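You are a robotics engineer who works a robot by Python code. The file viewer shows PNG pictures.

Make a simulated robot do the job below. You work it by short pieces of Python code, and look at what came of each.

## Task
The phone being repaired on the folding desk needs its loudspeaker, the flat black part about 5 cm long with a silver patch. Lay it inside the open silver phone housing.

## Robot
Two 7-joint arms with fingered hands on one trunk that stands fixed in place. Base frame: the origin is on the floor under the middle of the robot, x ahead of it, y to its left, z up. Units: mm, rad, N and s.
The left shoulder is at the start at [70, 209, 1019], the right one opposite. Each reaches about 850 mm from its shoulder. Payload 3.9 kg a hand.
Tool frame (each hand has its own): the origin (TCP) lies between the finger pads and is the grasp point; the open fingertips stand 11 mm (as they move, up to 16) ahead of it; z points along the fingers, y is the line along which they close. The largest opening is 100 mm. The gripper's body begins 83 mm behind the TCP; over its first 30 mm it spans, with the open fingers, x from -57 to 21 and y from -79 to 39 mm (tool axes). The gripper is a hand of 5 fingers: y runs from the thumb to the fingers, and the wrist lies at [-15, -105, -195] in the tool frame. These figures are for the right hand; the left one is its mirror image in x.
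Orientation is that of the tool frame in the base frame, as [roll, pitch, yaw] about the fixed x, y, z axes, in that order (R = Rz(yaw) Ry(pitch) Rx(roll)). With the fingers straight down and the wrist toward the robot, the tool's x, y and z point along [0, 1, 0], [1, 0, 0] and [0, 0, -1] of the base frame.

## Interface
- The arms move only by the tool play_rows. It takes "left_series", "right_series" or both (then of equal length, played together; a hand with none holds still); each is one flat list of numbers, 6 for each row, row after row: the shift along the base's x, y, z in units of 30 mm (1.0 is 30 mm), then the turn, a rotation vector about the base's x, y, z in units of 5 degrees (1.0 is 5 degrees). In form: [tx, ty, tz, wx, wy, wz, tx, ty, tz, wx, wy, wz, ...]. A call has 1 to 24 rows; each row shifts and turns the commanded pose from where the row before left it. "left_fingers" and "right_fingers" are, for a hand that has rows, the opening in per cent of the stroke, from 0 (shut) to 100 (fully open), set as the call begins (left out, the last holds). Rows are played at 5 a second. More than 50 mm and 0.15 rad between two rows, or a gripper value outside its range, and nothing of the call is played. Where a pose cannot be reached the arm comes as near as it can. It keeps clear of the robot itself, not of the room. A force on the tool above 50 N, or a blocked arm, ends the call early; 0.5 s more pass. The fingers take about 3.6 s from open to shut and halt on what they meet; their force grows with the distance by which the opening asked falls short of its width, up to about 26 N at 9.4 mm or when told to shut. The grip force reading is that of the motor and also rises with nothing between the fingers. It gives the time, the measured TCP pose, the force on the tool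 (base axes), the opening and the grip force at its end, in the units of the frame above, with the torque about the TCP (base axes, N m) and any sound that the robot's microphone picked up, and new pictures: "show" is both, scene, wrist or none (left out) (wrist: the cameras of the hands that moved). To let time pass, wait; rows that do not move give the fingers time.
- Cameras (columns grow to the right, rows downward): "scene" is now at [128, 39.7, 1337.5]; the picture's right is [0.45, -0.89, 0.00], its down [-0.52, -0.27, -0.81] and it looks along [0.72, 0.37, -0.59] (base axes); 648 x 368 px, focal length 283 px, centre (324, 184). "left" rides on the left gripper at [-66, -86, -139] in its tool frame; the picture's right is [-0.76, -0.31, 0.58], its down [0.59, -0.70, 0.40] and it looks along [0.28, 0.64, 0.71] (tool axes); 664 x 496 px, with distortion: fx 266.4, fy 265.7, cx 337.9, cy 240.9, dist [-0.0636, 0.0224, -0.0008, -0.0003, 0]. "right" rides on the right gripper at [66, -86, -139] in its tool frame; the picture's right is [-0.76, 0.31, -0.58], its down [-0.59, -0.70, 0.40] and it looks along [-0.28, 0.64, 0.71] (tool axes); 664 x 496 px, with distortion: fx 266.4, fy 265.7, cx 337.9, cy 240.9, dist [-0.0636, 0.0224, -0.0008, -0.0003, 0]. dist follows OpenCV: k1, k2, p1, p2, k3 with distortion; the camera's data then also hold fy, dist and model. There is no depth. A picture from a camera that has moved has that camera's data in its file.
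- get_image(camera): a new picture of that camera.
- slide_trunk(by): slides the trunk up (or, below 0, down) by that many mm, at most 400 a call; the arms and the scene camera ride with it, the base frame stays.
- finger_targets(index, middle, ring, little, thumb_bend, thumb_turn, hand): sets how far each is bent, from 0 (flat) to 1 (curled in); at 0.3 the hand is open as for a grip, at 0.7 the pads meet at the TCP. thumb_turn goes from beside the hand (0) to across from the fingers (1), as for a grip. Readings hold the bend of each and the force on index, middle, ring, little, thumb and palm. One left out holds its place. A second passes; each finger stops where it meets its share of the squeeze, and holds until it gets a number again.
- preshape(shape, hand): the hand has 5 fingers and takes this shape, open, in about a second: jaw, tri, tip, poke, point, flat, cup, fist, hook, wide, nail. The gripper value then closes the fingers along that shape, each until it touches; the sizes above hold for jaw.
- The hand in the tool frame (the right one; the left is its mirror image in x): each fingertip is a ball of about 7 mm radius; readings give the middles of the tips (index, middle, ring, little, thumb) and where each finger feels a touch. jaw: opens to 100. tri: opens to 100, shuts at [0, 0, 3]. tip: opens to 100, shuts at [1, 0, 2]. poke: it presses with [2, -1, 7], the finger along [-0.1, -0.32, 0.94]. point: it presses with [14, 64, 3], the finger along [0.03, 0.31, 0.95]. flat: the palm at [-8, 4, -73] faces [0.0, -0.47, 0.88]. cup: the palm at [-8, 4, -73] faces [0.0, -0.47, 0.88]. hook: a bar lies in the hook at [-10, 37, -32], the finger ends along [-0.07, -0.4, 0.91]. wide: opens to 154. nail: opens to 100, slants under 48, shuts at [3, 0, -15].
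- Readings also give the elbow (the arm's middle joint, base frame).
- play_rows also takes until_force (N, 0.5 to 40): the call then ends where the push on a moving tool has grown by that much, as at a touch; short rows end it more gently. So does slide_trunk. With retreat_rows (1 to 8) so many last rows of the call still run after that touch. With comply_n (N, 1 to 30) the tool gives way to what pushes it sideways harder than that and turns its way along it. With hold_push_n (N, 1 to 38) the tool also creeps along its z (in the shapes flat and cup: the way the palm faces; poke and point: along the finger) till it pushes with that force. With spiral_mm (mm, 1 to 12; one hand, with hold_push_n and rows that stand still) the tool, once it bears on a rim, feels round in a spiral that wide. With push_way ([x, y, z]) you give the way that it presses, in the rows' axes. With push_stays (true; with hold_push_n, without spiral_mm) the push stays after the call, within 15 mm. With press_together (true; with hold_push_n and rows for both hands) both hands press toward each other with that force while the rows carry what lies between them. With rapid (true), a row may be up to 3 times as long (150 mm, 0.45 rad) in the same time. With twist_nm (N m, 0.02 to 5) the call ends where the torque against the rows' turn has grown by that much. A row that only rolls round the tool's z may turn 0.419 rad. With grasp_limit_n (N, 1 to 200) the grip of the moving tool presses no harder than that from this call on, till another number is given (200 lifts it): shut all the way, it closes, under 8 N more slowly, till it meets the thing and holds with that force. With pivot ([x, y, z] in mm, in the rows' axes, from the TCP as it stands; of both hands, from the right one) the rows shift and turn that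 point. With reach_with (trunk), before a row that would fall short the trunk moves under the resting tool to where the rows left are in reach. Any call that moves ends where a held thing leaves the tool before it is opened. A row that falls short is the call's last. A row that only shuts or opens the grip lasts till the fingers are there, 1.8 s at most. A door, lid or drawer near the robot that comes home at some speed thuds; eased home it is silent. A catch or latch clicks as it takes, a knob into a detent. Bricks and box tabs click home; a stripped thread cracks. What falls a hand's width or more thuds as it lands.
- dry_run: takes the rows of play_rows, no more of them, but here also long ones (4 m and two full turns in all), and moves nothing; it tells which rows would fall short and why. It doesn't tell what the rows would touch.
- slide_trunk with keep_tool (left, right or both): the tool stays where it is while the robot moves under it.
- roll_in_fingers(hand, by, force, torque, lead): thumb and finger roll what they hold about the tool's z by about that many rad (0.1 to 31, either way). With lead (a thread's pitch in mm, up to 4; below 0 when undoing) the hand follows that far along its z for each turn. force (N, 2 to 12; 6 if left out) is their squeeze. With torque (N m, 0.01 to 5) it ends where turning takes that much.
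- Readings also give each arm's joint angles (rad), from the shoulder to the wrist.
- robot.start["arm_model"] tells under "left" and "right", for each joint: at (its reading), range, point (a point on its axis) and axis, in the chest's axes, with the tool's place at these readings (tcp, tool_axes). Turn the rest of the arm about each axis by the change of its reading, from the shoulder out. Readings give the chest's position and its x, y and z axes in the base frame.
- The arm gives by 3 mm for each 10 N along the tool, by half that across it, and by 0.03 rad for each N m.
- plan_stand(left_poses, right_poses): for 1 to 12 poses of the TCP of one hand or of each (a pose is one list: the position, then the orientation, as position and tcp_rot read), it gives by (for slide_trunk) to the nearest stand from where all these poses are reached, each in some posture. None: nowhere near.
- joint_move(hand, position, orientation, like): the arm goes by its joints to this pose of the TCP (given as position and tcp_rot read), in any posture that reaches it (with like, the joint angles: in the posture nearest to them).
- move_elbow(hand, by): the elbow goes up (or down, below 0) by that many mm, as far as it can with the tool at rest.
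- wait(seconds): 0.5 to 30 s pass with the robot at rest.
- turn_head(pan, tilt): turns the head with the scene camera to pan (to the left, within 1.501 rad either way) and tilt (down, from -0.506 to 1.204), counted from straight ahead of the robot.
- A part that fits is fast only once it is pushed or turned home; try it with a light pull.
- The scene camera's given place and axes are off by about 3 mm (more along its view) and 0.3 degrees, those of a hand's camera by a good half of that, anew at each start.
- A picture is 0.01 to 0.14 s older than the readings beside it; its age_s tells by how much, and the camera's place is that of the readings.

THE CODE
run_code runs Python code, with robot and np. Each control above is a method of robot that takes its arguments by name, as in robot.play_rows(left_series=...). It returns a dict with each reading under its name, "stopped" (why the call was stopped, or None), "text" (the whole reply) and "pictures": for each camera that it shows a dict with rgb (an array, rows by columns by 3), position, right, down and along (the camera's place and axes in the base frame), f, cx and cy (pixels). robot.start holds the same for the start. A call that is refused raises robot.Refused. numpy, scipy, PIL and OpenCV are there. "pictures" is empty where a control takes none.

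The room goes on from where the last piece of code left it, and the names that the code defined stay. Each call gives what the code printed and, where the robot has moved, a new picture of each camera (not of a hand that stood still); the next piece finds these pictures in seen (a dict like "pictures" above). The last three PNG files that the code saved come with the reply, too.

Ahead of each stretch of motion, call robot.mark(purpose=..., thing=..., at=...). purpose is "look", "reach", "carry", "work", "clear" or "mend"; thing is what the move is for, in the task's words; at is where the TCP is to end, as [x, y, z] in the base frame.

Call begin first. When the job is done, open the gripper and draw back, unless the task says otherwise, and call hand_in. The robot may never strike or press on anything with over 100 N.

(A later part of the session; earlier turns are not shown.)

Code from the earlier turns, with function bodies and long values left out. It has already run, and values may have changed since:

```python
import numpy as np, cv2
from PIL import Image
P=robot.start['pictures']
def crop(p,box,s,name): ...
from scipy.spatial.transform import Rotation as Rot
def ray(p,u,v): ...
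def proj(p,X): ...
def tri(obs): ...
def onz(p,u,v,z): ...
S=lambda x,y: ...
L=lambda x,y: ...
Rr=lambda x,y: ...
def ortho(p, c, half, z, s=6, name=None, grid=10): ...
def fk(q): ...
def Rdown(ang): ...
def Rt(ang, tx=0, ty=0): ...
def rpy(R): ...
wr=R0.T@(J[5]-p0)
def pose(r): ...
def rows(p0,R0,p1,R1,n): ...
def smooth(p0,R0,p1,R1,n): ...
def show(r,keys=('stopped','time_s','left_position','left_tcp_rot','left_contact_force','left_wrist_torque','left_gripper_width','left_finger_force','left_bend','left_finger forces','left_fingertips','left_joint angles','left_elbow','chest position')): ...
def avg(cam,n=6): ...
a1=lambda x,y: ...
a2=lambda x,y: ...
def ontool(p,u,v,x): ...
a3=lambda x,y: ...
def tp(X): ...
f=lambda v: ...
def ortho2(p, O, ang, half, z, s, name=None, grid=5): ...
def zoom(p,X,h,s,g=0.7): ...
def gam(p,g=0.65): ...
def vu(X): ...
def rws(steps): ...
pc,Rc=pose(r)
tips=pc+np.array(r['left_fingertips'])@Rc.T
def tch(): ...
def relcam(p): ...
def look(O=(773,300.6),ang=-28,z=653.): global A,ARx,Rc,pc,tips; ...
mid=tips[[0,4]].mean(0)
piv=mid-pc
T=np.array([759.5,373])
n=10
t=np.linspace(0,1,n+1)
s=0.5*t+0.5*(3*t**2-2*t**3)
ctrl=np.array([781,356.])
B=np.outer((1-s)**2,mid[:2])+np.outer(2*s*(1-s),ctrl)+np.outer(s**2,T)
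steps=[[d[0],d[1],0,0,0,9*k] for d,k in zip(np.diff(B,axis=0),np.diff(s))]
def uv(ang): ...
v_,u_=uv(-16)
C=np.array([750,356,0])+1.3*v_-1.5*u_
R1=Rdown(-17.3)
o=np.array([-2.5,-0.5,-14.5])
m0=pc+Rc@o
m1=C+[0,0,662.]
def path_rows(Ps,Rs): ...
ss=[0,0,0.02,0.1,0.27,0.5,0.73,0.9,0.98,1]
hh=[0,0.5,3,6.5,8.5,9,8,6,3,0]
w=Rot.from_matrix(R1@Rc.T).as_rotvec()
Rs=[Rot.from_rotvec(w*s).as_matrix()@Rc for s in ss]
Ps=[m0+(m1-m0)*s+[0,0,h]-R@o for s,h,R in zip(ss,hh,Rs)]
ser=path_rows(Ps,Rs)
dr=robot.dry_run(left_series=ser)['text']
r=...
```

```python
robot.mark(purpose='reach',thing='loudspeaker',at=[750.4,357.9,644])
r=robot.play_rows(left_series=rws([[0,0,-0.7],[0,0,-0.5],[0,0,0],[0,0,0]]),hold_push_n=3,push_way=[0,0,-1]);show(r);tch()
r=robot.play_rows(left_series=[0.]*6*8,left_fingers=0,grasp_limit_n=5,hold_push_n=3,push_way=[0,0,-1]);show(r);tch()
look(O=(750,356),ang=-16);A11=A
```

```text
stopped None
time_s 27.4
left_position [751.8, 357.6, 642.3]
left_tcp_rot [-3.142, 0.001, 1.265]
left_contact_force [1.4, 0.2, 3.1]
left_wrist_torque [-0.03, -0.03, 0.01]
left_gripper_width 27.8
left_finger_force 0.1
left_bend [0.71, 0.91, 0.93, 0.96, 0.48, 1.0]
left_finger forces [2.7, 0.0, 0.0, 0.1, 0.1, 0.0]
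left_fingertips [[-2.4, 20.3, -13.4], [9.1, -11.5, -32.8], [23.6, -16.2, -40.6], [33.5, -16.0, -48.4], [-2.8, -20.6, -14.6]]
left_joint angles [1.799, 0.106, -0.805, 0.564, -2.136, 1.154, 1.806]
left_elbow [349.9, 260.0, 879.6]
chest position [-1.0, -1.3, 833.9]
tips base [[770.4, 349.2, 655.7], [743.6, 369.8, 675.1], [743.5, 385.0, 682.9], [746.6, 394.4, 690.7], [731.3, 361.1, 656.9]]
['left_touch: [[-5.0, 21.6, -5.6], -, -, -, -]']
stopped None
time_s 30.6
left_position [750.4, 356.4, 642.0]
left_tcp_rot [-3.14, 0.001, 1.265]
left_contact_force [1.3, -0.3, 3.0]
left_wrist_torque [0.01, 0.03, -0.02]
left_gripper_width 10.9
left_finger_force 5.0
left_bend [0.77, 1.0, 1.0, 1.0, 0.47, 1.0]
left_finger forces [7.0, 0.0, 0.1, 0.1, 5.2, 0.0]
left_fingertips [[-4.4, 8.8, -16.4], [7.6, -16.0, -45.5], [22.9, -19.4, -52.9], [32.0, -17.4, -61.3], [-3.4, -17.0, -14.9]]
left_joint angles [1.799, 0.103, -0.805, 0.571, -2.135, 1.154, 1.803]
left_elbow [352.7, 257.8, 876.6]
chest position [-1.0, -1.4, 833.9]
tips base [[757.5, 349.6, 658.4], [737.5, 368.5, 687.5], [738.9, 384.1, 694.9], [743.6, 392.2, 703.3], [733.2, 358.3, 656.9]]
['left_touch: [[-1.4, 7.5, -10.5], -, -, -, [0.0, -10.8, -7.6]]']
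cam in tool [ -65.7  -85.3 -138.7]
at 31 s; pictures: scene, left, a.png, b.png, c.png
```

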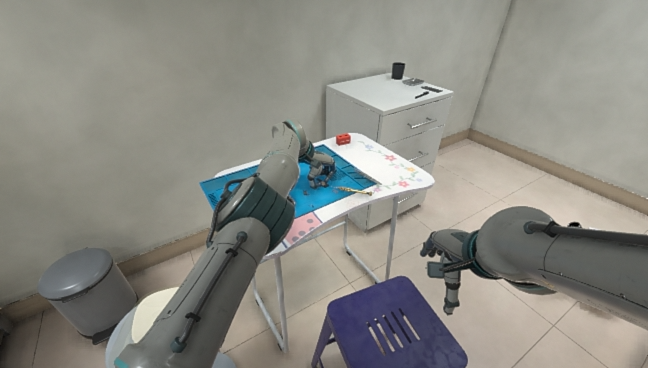

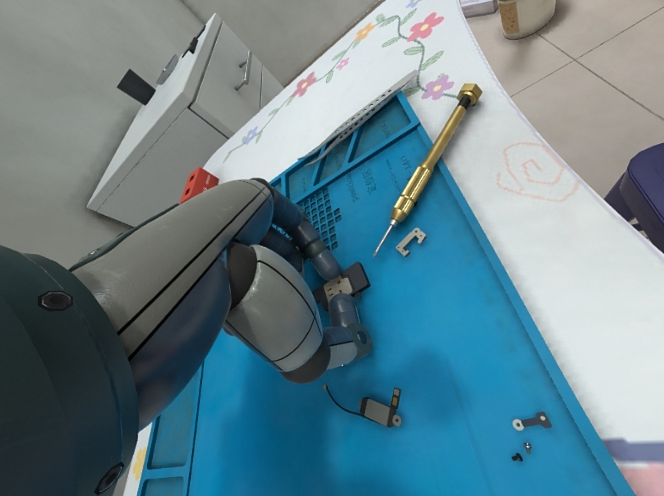

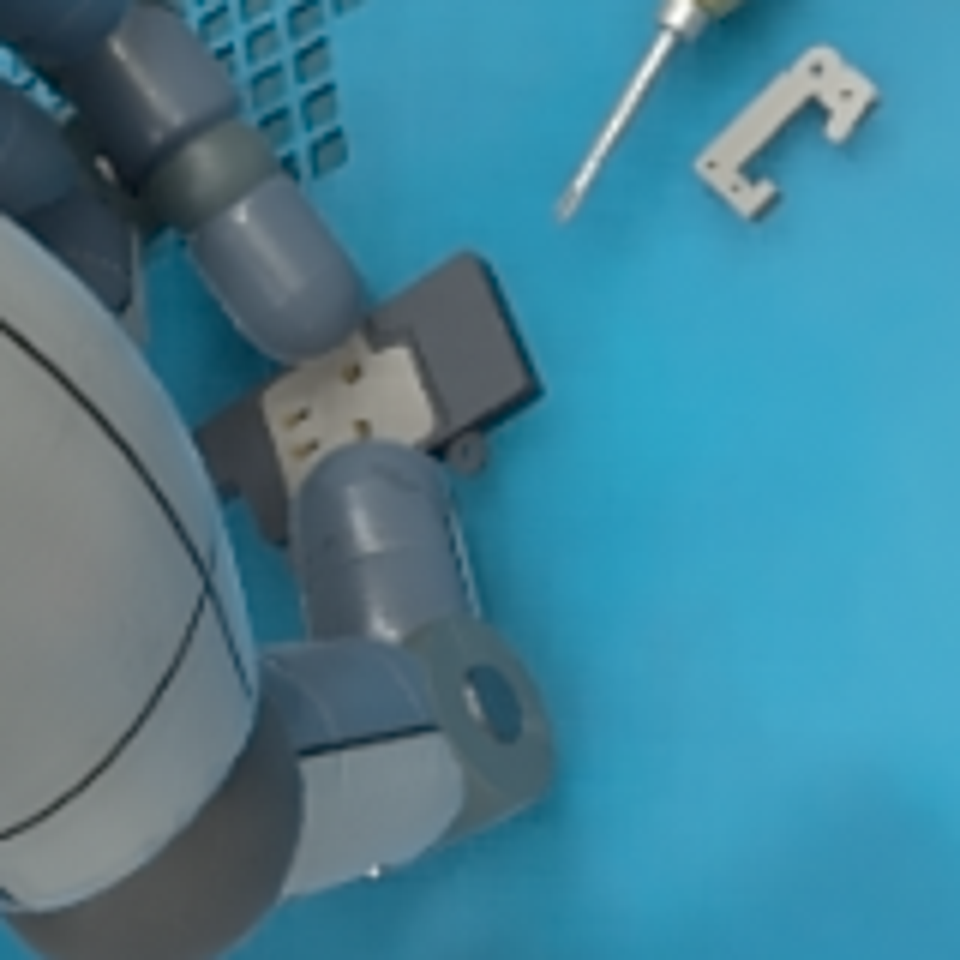

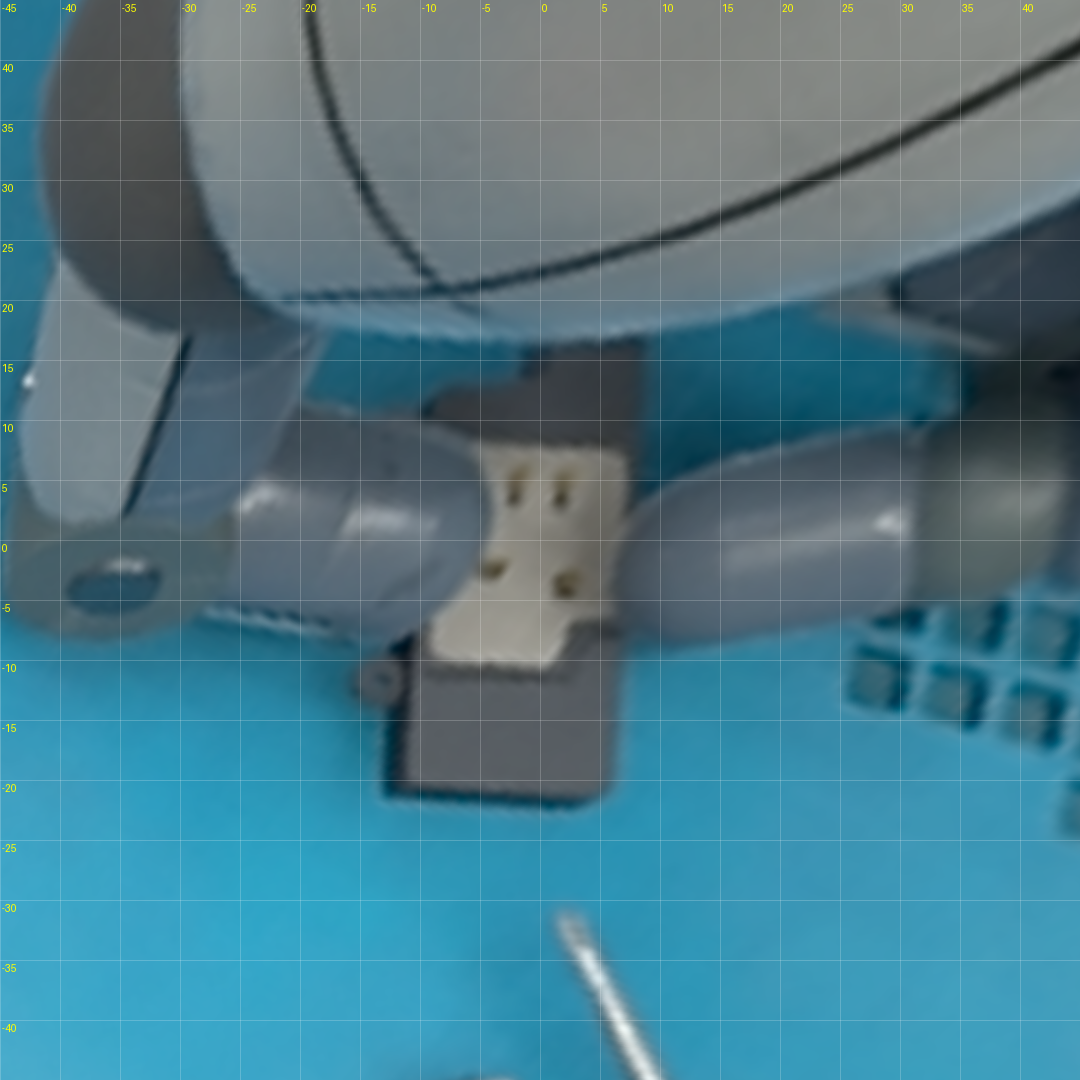

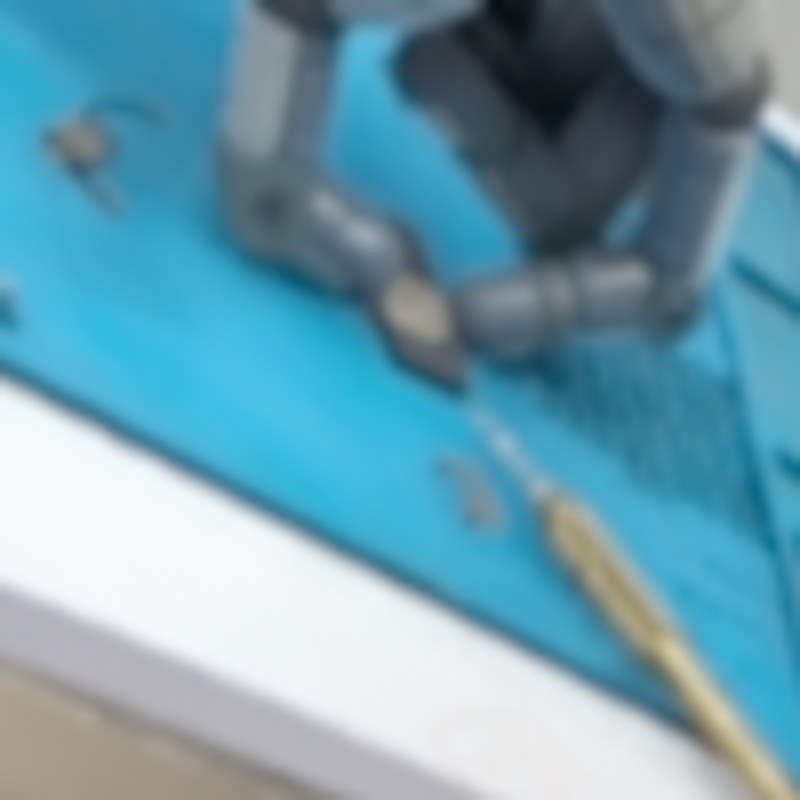

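```python
robot.mark(purpose='carry',thing='loudspeaker',at=[648,468,644])
r=robot.play_rows(left_series=rws([[0,0,4],[0,0,7],[0,0,7]]));show(r);tch()
look(O=(750,356),ang=-16,z=669)
```

```text
stopped None
time_s 31.7
left_position [750.4, 356.4, 659.3]
left_tcp_rot [-3.139, 0.0, 1.264]
left_contact_force [0.1, 0.3, -0.2]
left_wrist_torque [0.0, 0.0, -0.02]
left_gripper_width 10.6
left_finger_force 5.1
left_bend [0.77, 1.0, 1.0, 1.0, 0.47, 1.0]
left_finger forces [4.6, 0.1, 0.0, 0.0, 4.4, 0.0]
left_fingertips [[-3.8, 10.4, -15.9], [7.6, -16.0, -45.5], [22.9, -19.4, -52.9], [32.0, -17.4, -61.3], [-3.4, -17.0, -14.9]]
left_joint angles [1.822, 0.098, -0.824, 0.569, -2.15, 1.185, 1.813]
left_elbow [350.4, 257.8, 885.4]
chest position [-0.7, -1.2, 833.9]
tips base [[759.2, 349.6, 675.2], [737.6, 368.4, 704.8], [739.0, 384.0, 712.3], [743.6, 392.1, 720.6], [733.2, 358.3, 674.2]]
['left_touch: [[0.1, 6.9, -9.1], -, -, -, [0.7, -10.8, -6.8]]']
cam in tool [ -65.6  -85.5 -138.6]
at 32 s; pictures: scene, left, a.png, b.png, c.png
```

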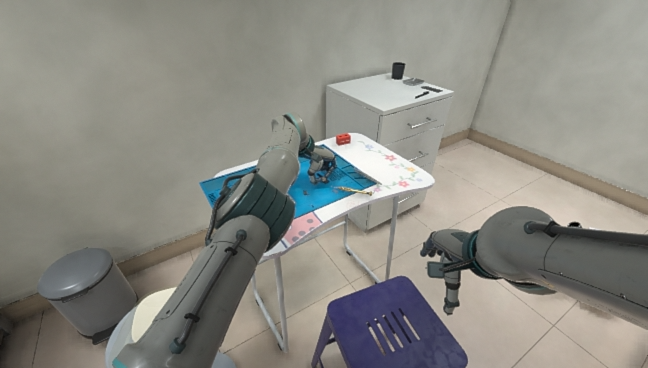

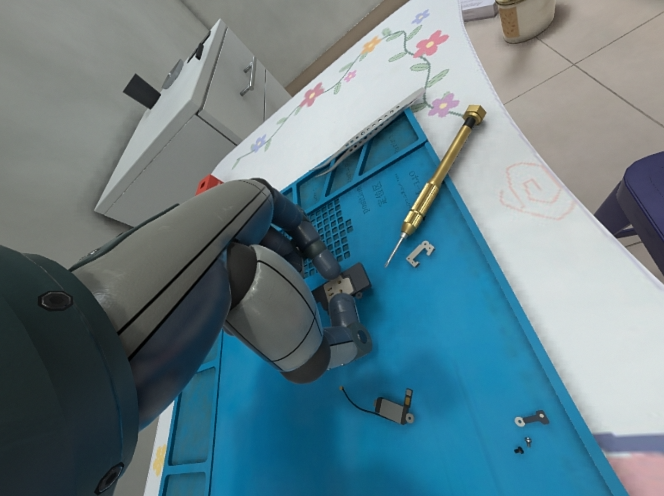

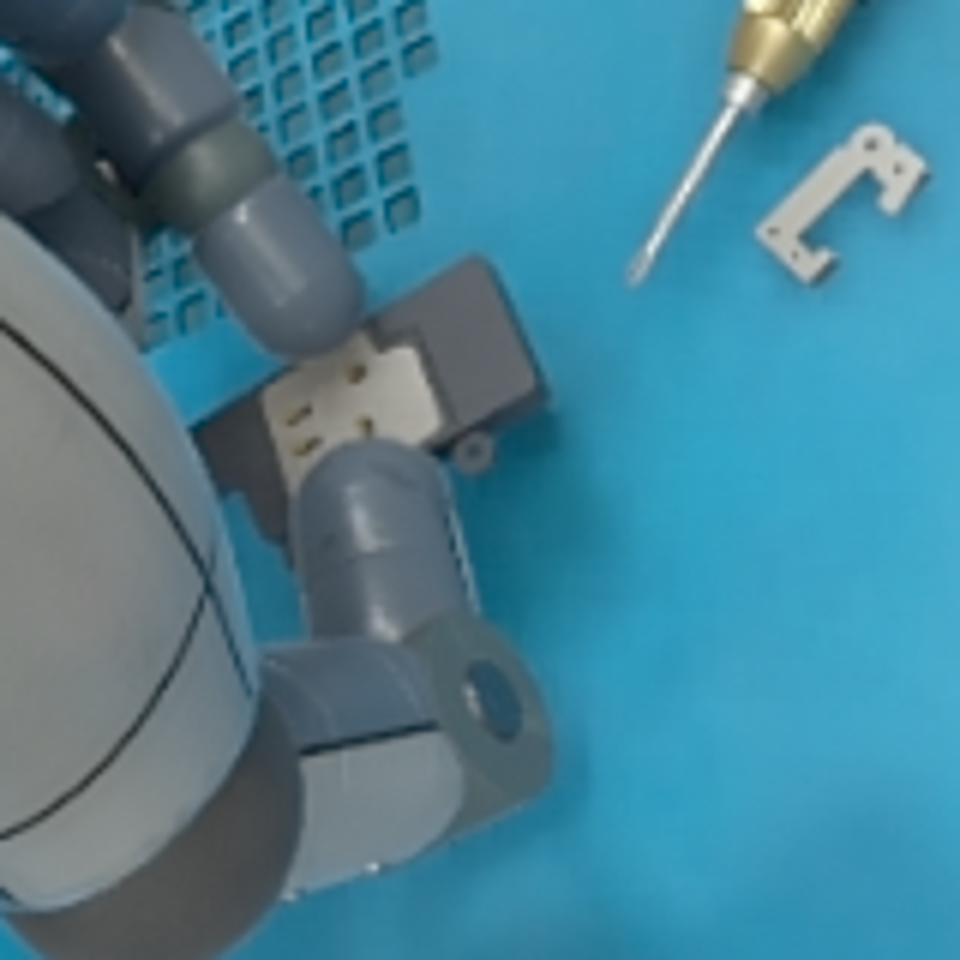

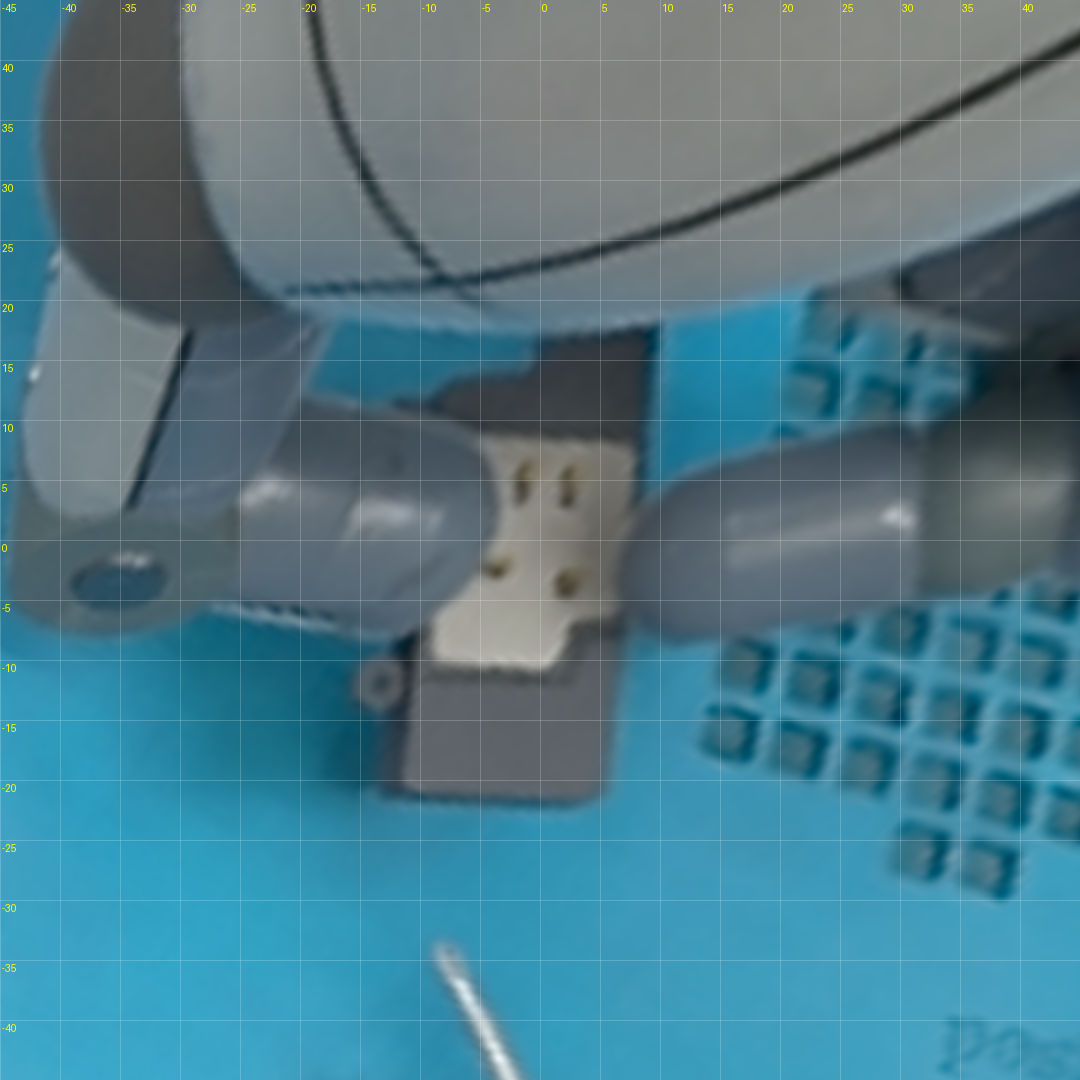

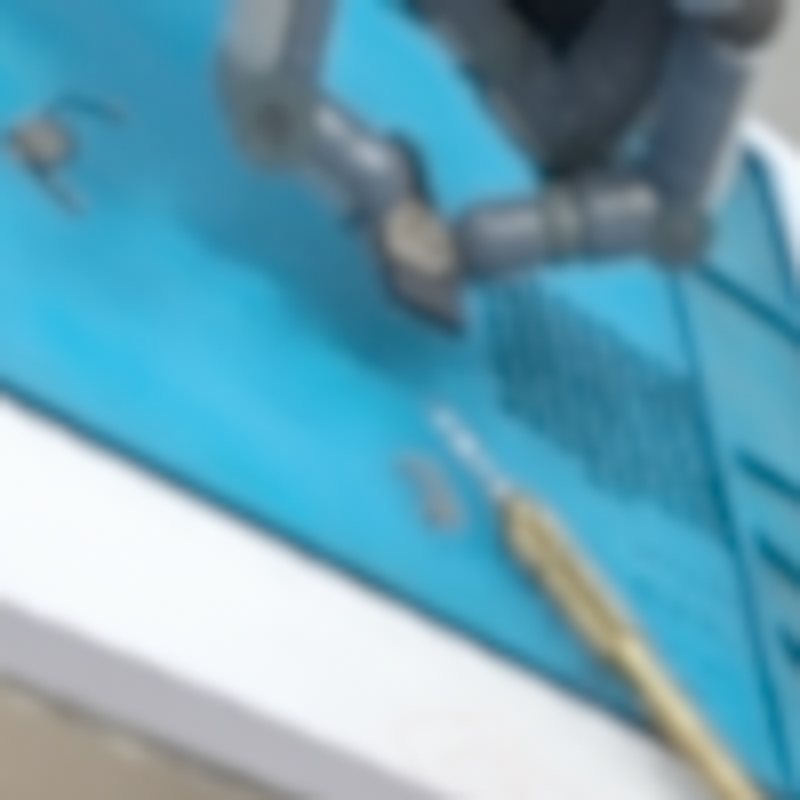

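```python
A12=A
ims=[ortho2(P['left'],(637,461),-29,85,650,4,grid=10),ortho2(P['left'],(637,461),-29,85,656,4,grid=10),ortho2(P['scene'],(637,461),-29,85,654,4,grid=10)]
W=Image.new('RGB',(2040,680));[W.paste(m,(680*i,0)) for i,m in enumerate(ims)];W.save('a.png')
```

```text
at 32 s; pictures: none, as the robot has not moved
```

View /workdir/runs/start0/a.png

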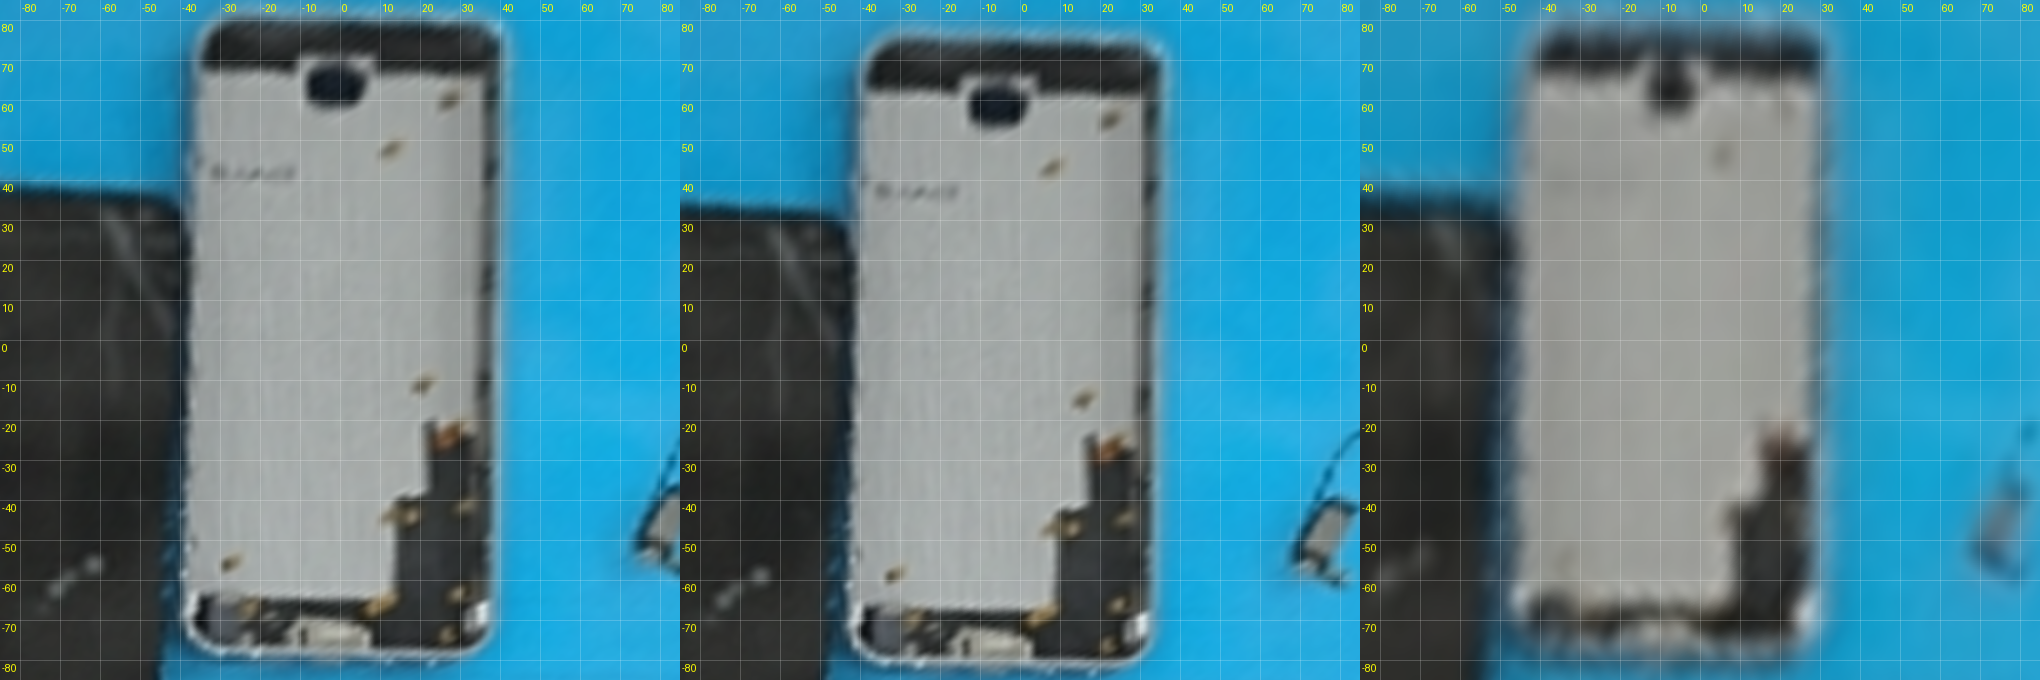

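```python
v_,u_=uv(-29);D=np.array([637,461,0])-2*v_+3*u_
R1=Rdown(-26);o=np.array([-1.5,-2,0])
p1=D+[0,0,657]-R1@o
n=12;t=np.linspace(0,1,n+1);s=0.2*t+0.8*(3*t**2-2*t**3)
w=Rot.from_matrix(R1@Rc.T).as_rotvec()
Rs=[Rot.from_rotvec(w*k).as_matrix()@Rc for k in s]
Ps=[pc+(p1-pc)*k+[0,0,11*np.sin(np.pi*tt)] for k,tt in zip(s,t)]
ser=path_rows(Ps,Rs);dr=robot.dry_run(left_series=ser)['text'];print(p1,dr)
if dr.startswith('every'):
    robot.mark(purpose='carry',thing='loudspeaker',at=[float(p1[0]),float(p1[1]),644])
    r=robot.play_rows(left_series=ser);show(r);tch()
    look(O=(637,461),ang=-29,z=651)
    ortho2(gam(A),(637,461),-29,85,651,6,'b.png',grid=10)
    print([(round((t-[637,461,0])@v_,1),round((t-[637,461,0])@u_,1)) for t in tips[[0,4]]])
```

```text
[639.16033426 465.06492714 657.        ] every row is in reach
left fingertips at the last pose, as now bent (base frame): [[646.0, 458.0, 672.0], [628.0, 481.0, 702.0], [631.0, 496.0, 709.0], [638.0, 503.0, 717.0], [622.0, 471.0, 671.0]]
stopped None
time_s 34.4
left_position [639.7, 466.1, 656.7]
left_tcp_rot [-3.138, -0.001, 1.123]
left_contact_force [0.0, -0.1, -0.4]
left_wrist_torque [-0.03, 0.02, 0.03]
left_gripper_width 9.6
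left_finger_force 4.8
left_bend [0.77, 1.0, 1.0, 1.0, 0.47, 1.0]
left_finger forces [4.3, 0.1, 0.0, 0.0, 4.2, 0.1]
left_fingertips [[-4.2, 9.1, -14.1], [7.6, -16.0, -45.5], [22.6, -18.5, -54.7], [32.0, -17.4, -61.3], [-1.8, -17.3, -15.1]]
left_joint angles [2.061, 0.223, -0.791, 1.012, -2.19, 1.332, 1.189]
left_elbow [324.0, 291.0, 947.5]
chest position [-0.7, -1.1, 833.9]
tips base [[646.1, 458.3, 670.8], [628.7, 479.8, 702.3], [633.0, 494.3, 711.5], [638.0, 502.3, 718.1], [623.4, 471.9, 671.9]]
['left_touch: [[0.0, 5.6, -9.1], -, -, -, [-2.0, -11.2, -8.4]]']
cam in tool [ -64.8  -87.9 -139.3]
[(np.float64(9.3), np.float64(2.1)), (np.float64(-17.2), np.float64(3.0))]
at 34 s; pictures: scene, left, a.png, c.png, b.png
```

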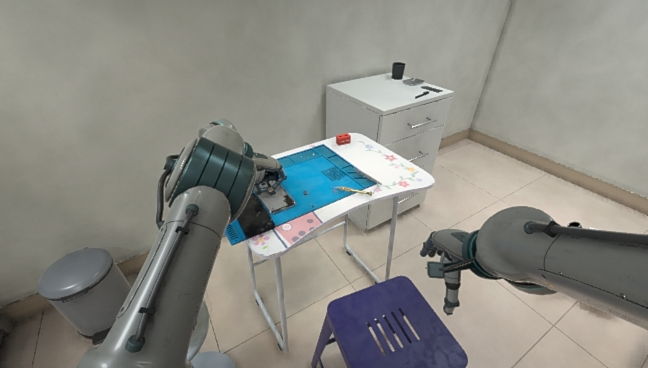

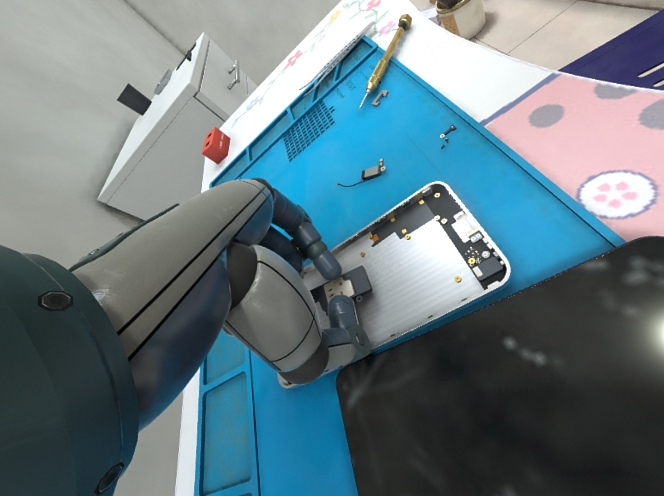

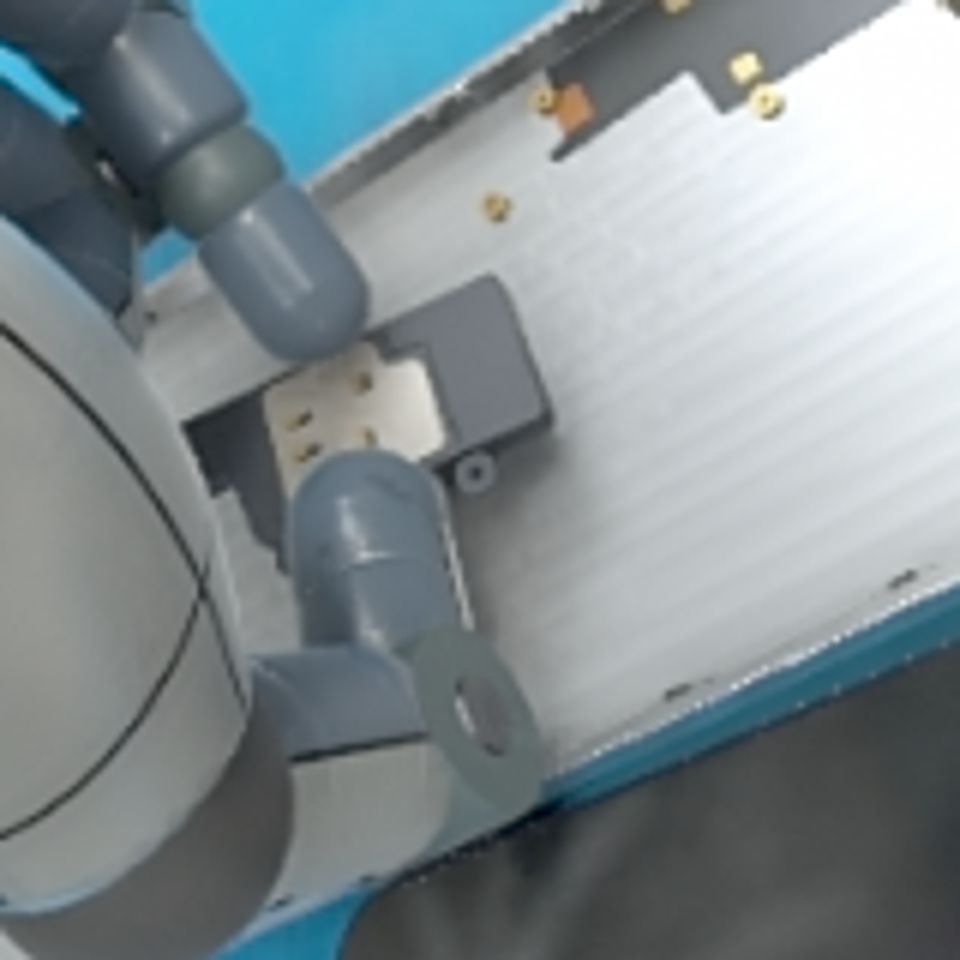

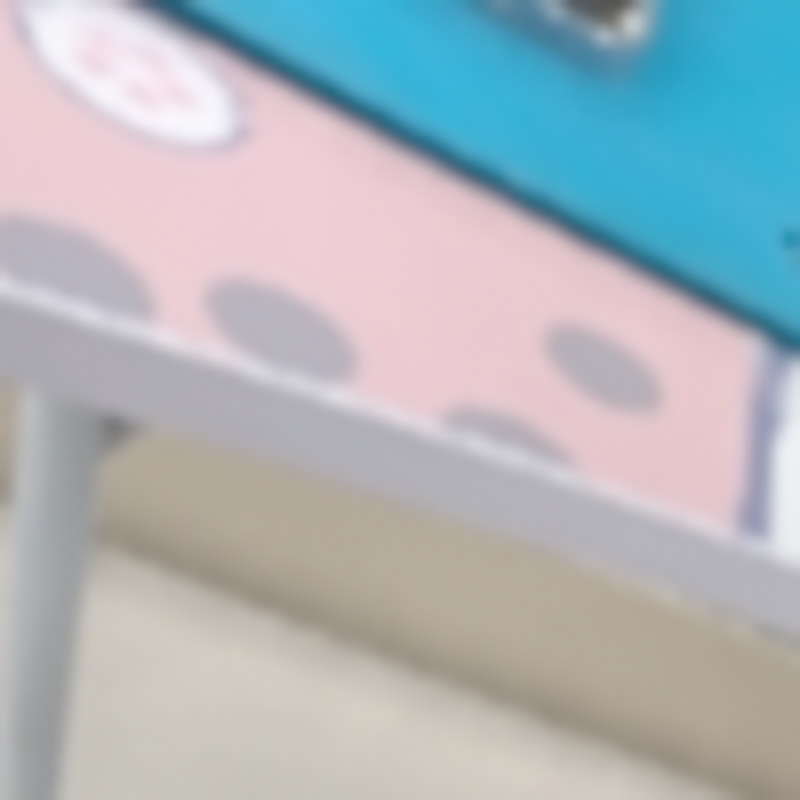

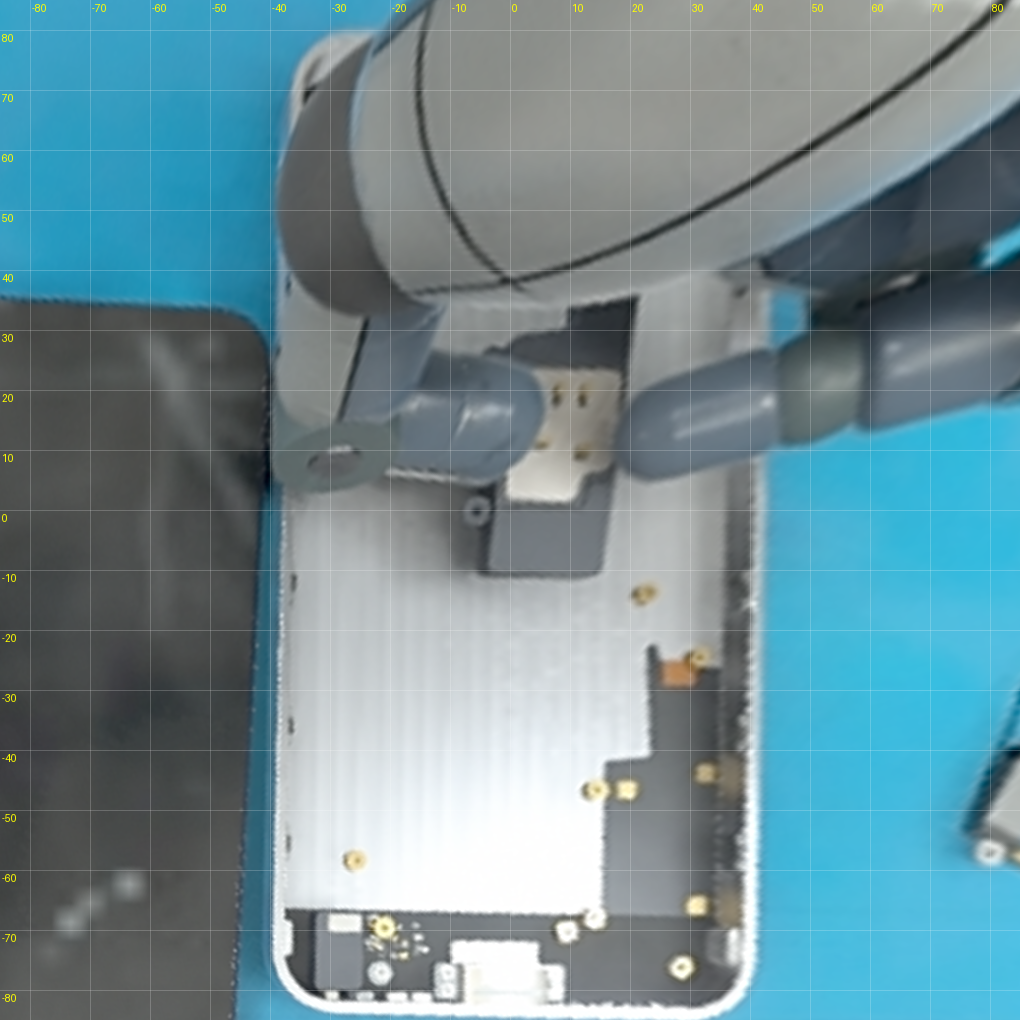

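```python
steps=[1.0*v_+[0,0,-3],1.0*v_+[0,0,-3],[0,0,-2]]+[[0,0,-1.2]]*8
r=robot.play_rows(left_series=rws(steps),until_force=2);show(r);tch()
look(O=(637,461),ang=-29,z=653)
```

```text
stopped stopped in row 7 (left hand): the force on the tool changed by as much as was asked; the commanded pose now lies on the row's line, as far along as the tool got
time_s 36.4
left_position [641.3, 464.9, 646.3]
left_tcp_rot [-3.137, -0.001, 1.123]
left_contact_force [0.3, -0.1, 1.1]
left_wrist_torque [0.0, 0.02, -0.02]
left_gripper_width 9.6
left_finger_force 4.8
left_bend [0.77, 1.0, 1.0, 1.0, 0.47, 1.0]
left_finger forces [5.8, 0.0, 0.0, 0.0, 5.5, 0.1]
left_fingertips [[-4.2, 9.1, -14.1], [7.6, -16.0, -45.5], [22.9, -19.0, -53.1], [32.0, -17.4, -61.3], [-1.8, -17.3, -15.1]]
left_joint angles [2.054, 0.237, -0.756, 1.007, -2.201, 1.297, 1.199]
left_elbow [322.7, 296.4, 942.4]
chest position [-0.7, -1.2, 833.7]
tips base [[647.7, 457.1, 660.4], [630.3, 478.5, 691.9], [634.3, 493.6, 699.5], [639.7, 501.1, 707.7], [625.0, 470.7, 661.5]]
['left_touch: [[0.1, 6.2, -8.5], -, -, -, [0.4, -11.6, -8.5]]']
cam in tool [ -66.3  -86.3 -139.5]
at 36 s; pictures: scene, left, a.png, b.png, c.png
```

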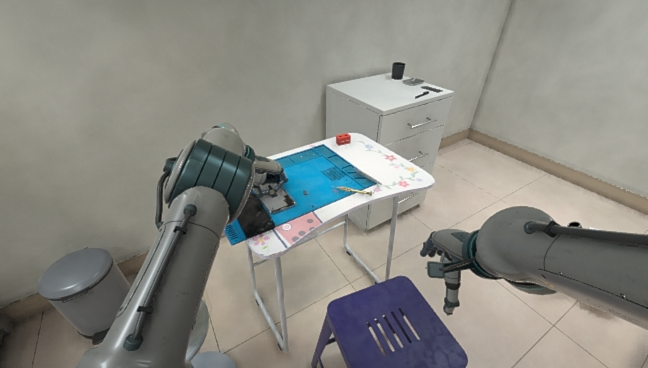

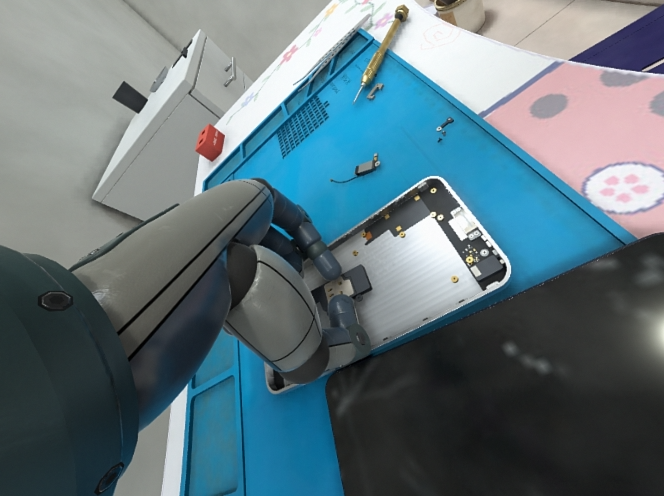

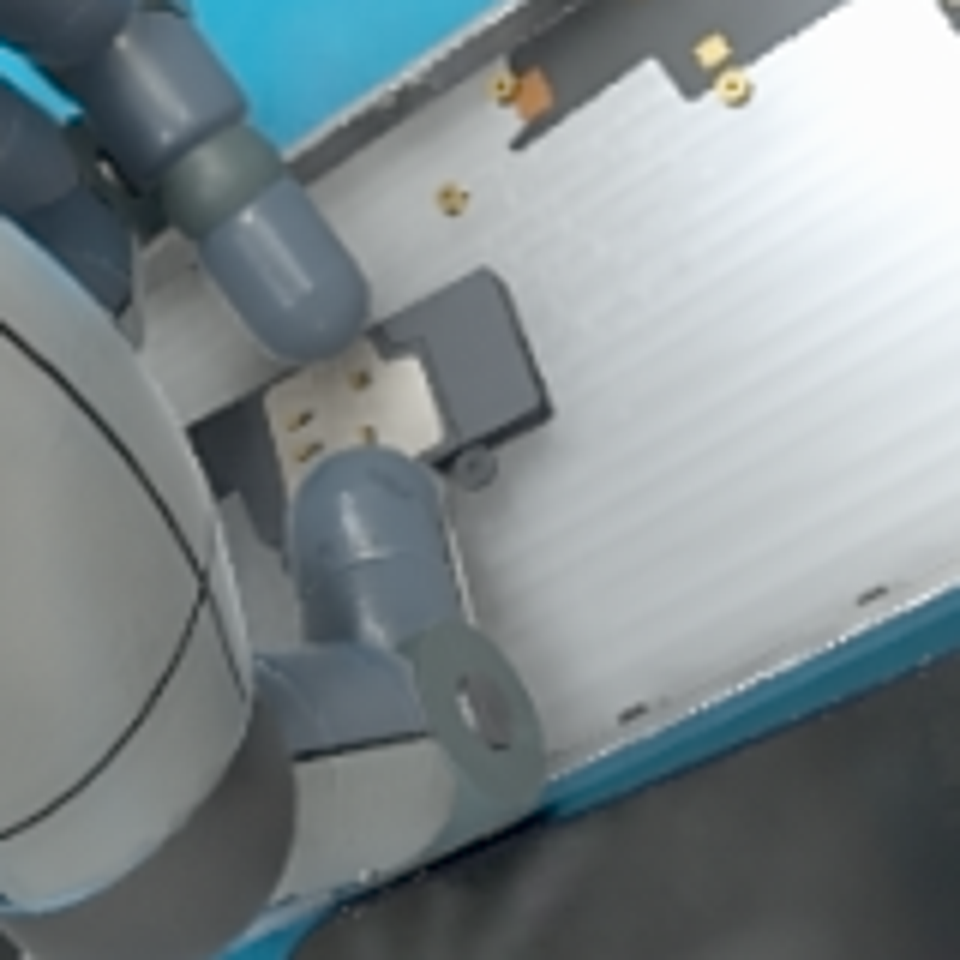

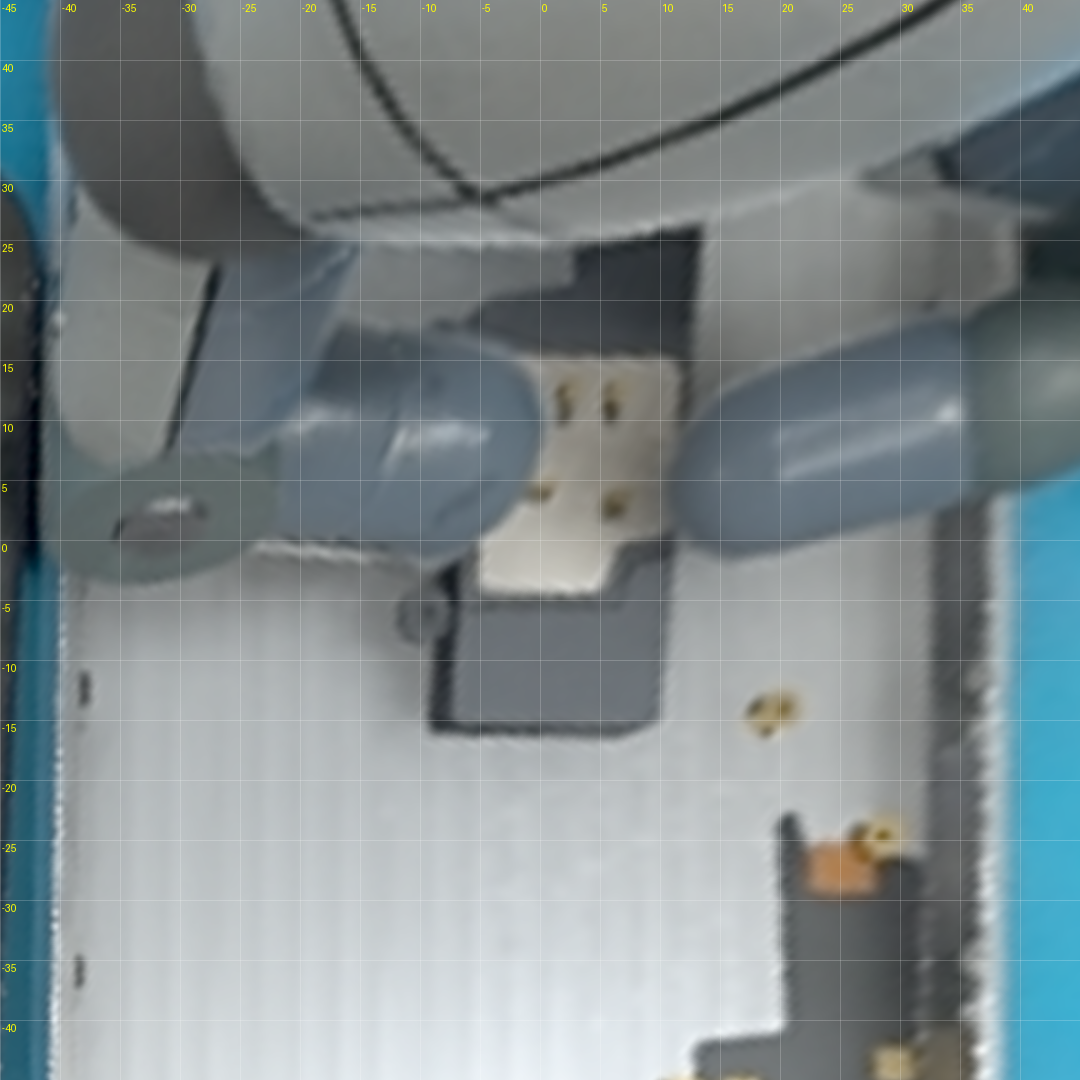

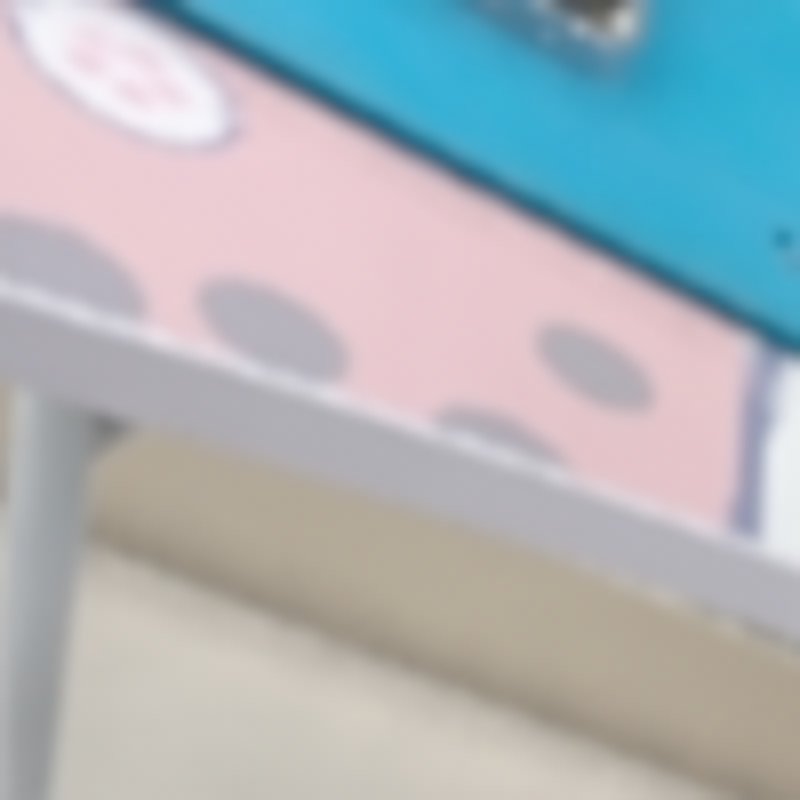

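```python
end=pc+[-45,-15,125]
robot.mark(purpose='clear',thing='loudspeaker',at=[float(x) for x in end])
r=robot.play_rows(left_series=rws([[0,0,0],[0,0,0.3],[0,0,0.7],[0,0,1],[0,0,4],[0,0,8],[0,0,10]]),left_fingers=19);show(r);tch()
if r['stopped'] is None and max(r['left_finger forces'])<0.6:
    pc,Rc=pose(r)
    r=robot.play_rows(left_series=smooth(pc,Rc,end,Rc,8),left_fingers=65);show(r);tch()
pc,Rc=pose(r)
A=avg('left');AS=avg('scene')
crop(gam(A,0.8),(330,200,560,430),4,'a.png')
ortho2(gam(A,0.8),(637,461),-29,95,653,5,'b.png',grid=10)
crop(AS,(190,120,440,280),5,'c.png')
```

```text
stopped None
time_s 38.9
left_position [640.1, 465.9, 670.7]
left_tcp_rot [3.14, 0.003, 1.122]
left_contact_force [-0.1, -0.5, 0.7]
left_wrist_torque [-0.01, 0.02, -0.06]
left_gripper_width 20.1
left_finger_force 0.0
left_bend [0.73, 0.94, 0.95, 0.97, 0.48, 1.0]
left_finger forces [0.0, 0.0, 0.0, 0.0, 0.1, 0.0]
left_fingertips [[-4.1, 17.0, -13.7], [9.0, -12.5, -37.3], [23.3, -18.3, -43.5], [32.6, -17.0, -51.8], [-1.8, -17.3, -15.1]]
left_joint angles [2.086, 0.23, -0.784, 0.998, -2.229, 1.344, 1.213]
left_elbow [320.0, 296.6, 950.3]
chest position [-0.7, -1.2, 833.7]
tips base [[653.6, 454.9, 684.4], [632.7, 479.6, 708.0], [633.7, 495.0, 714.1], [638.9, 502.8, 722.4], [623.7, 471.8, 685.8]]
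[]
stopped None
time_s 41.0
left_position [598.5, 449.3, 769.9]
left_tcp_rot [3.14, 0.003, 1.122]
left_contact_force [-0.2, 0.1, -0.6]
left_wrist_torque [0.02, 0.01, 0.0]
left_gripper_width 64.6
left_finger_force 0.1
left_bend [0.47, 0.91, 0.94, 0.96, 0.37, 1.0]
left_finger forces [0.1, 0.0, 0.0, 0.0, 0.0, 0.0]
left_fingertips [[-0.4, 40.5, -1.4], [9.2, -12.5, -32.2], [23.2, -17.5, -40.9], [33.3, -15.3, -49.0], [-0.2, -41.0, -3.3]]
left_joint angles [2.335, 0.096, -0.892, 1.206, -2.344, 1.489, 1.183]
left_elbow [287.9, 259.5, 1016.9]
chest position [-0.6, -1.2, 833.7]
tips base [[634.8, 431.4, 771.4], [591.2, 463.1, 802.1], [592.8, 477.9, 810.7], [599.2, 486.1, 818.8], [561.5, 466.9, 773.1]]
[]
at 41 s; pictures: scene, left, a.png, b.png, c.png
```

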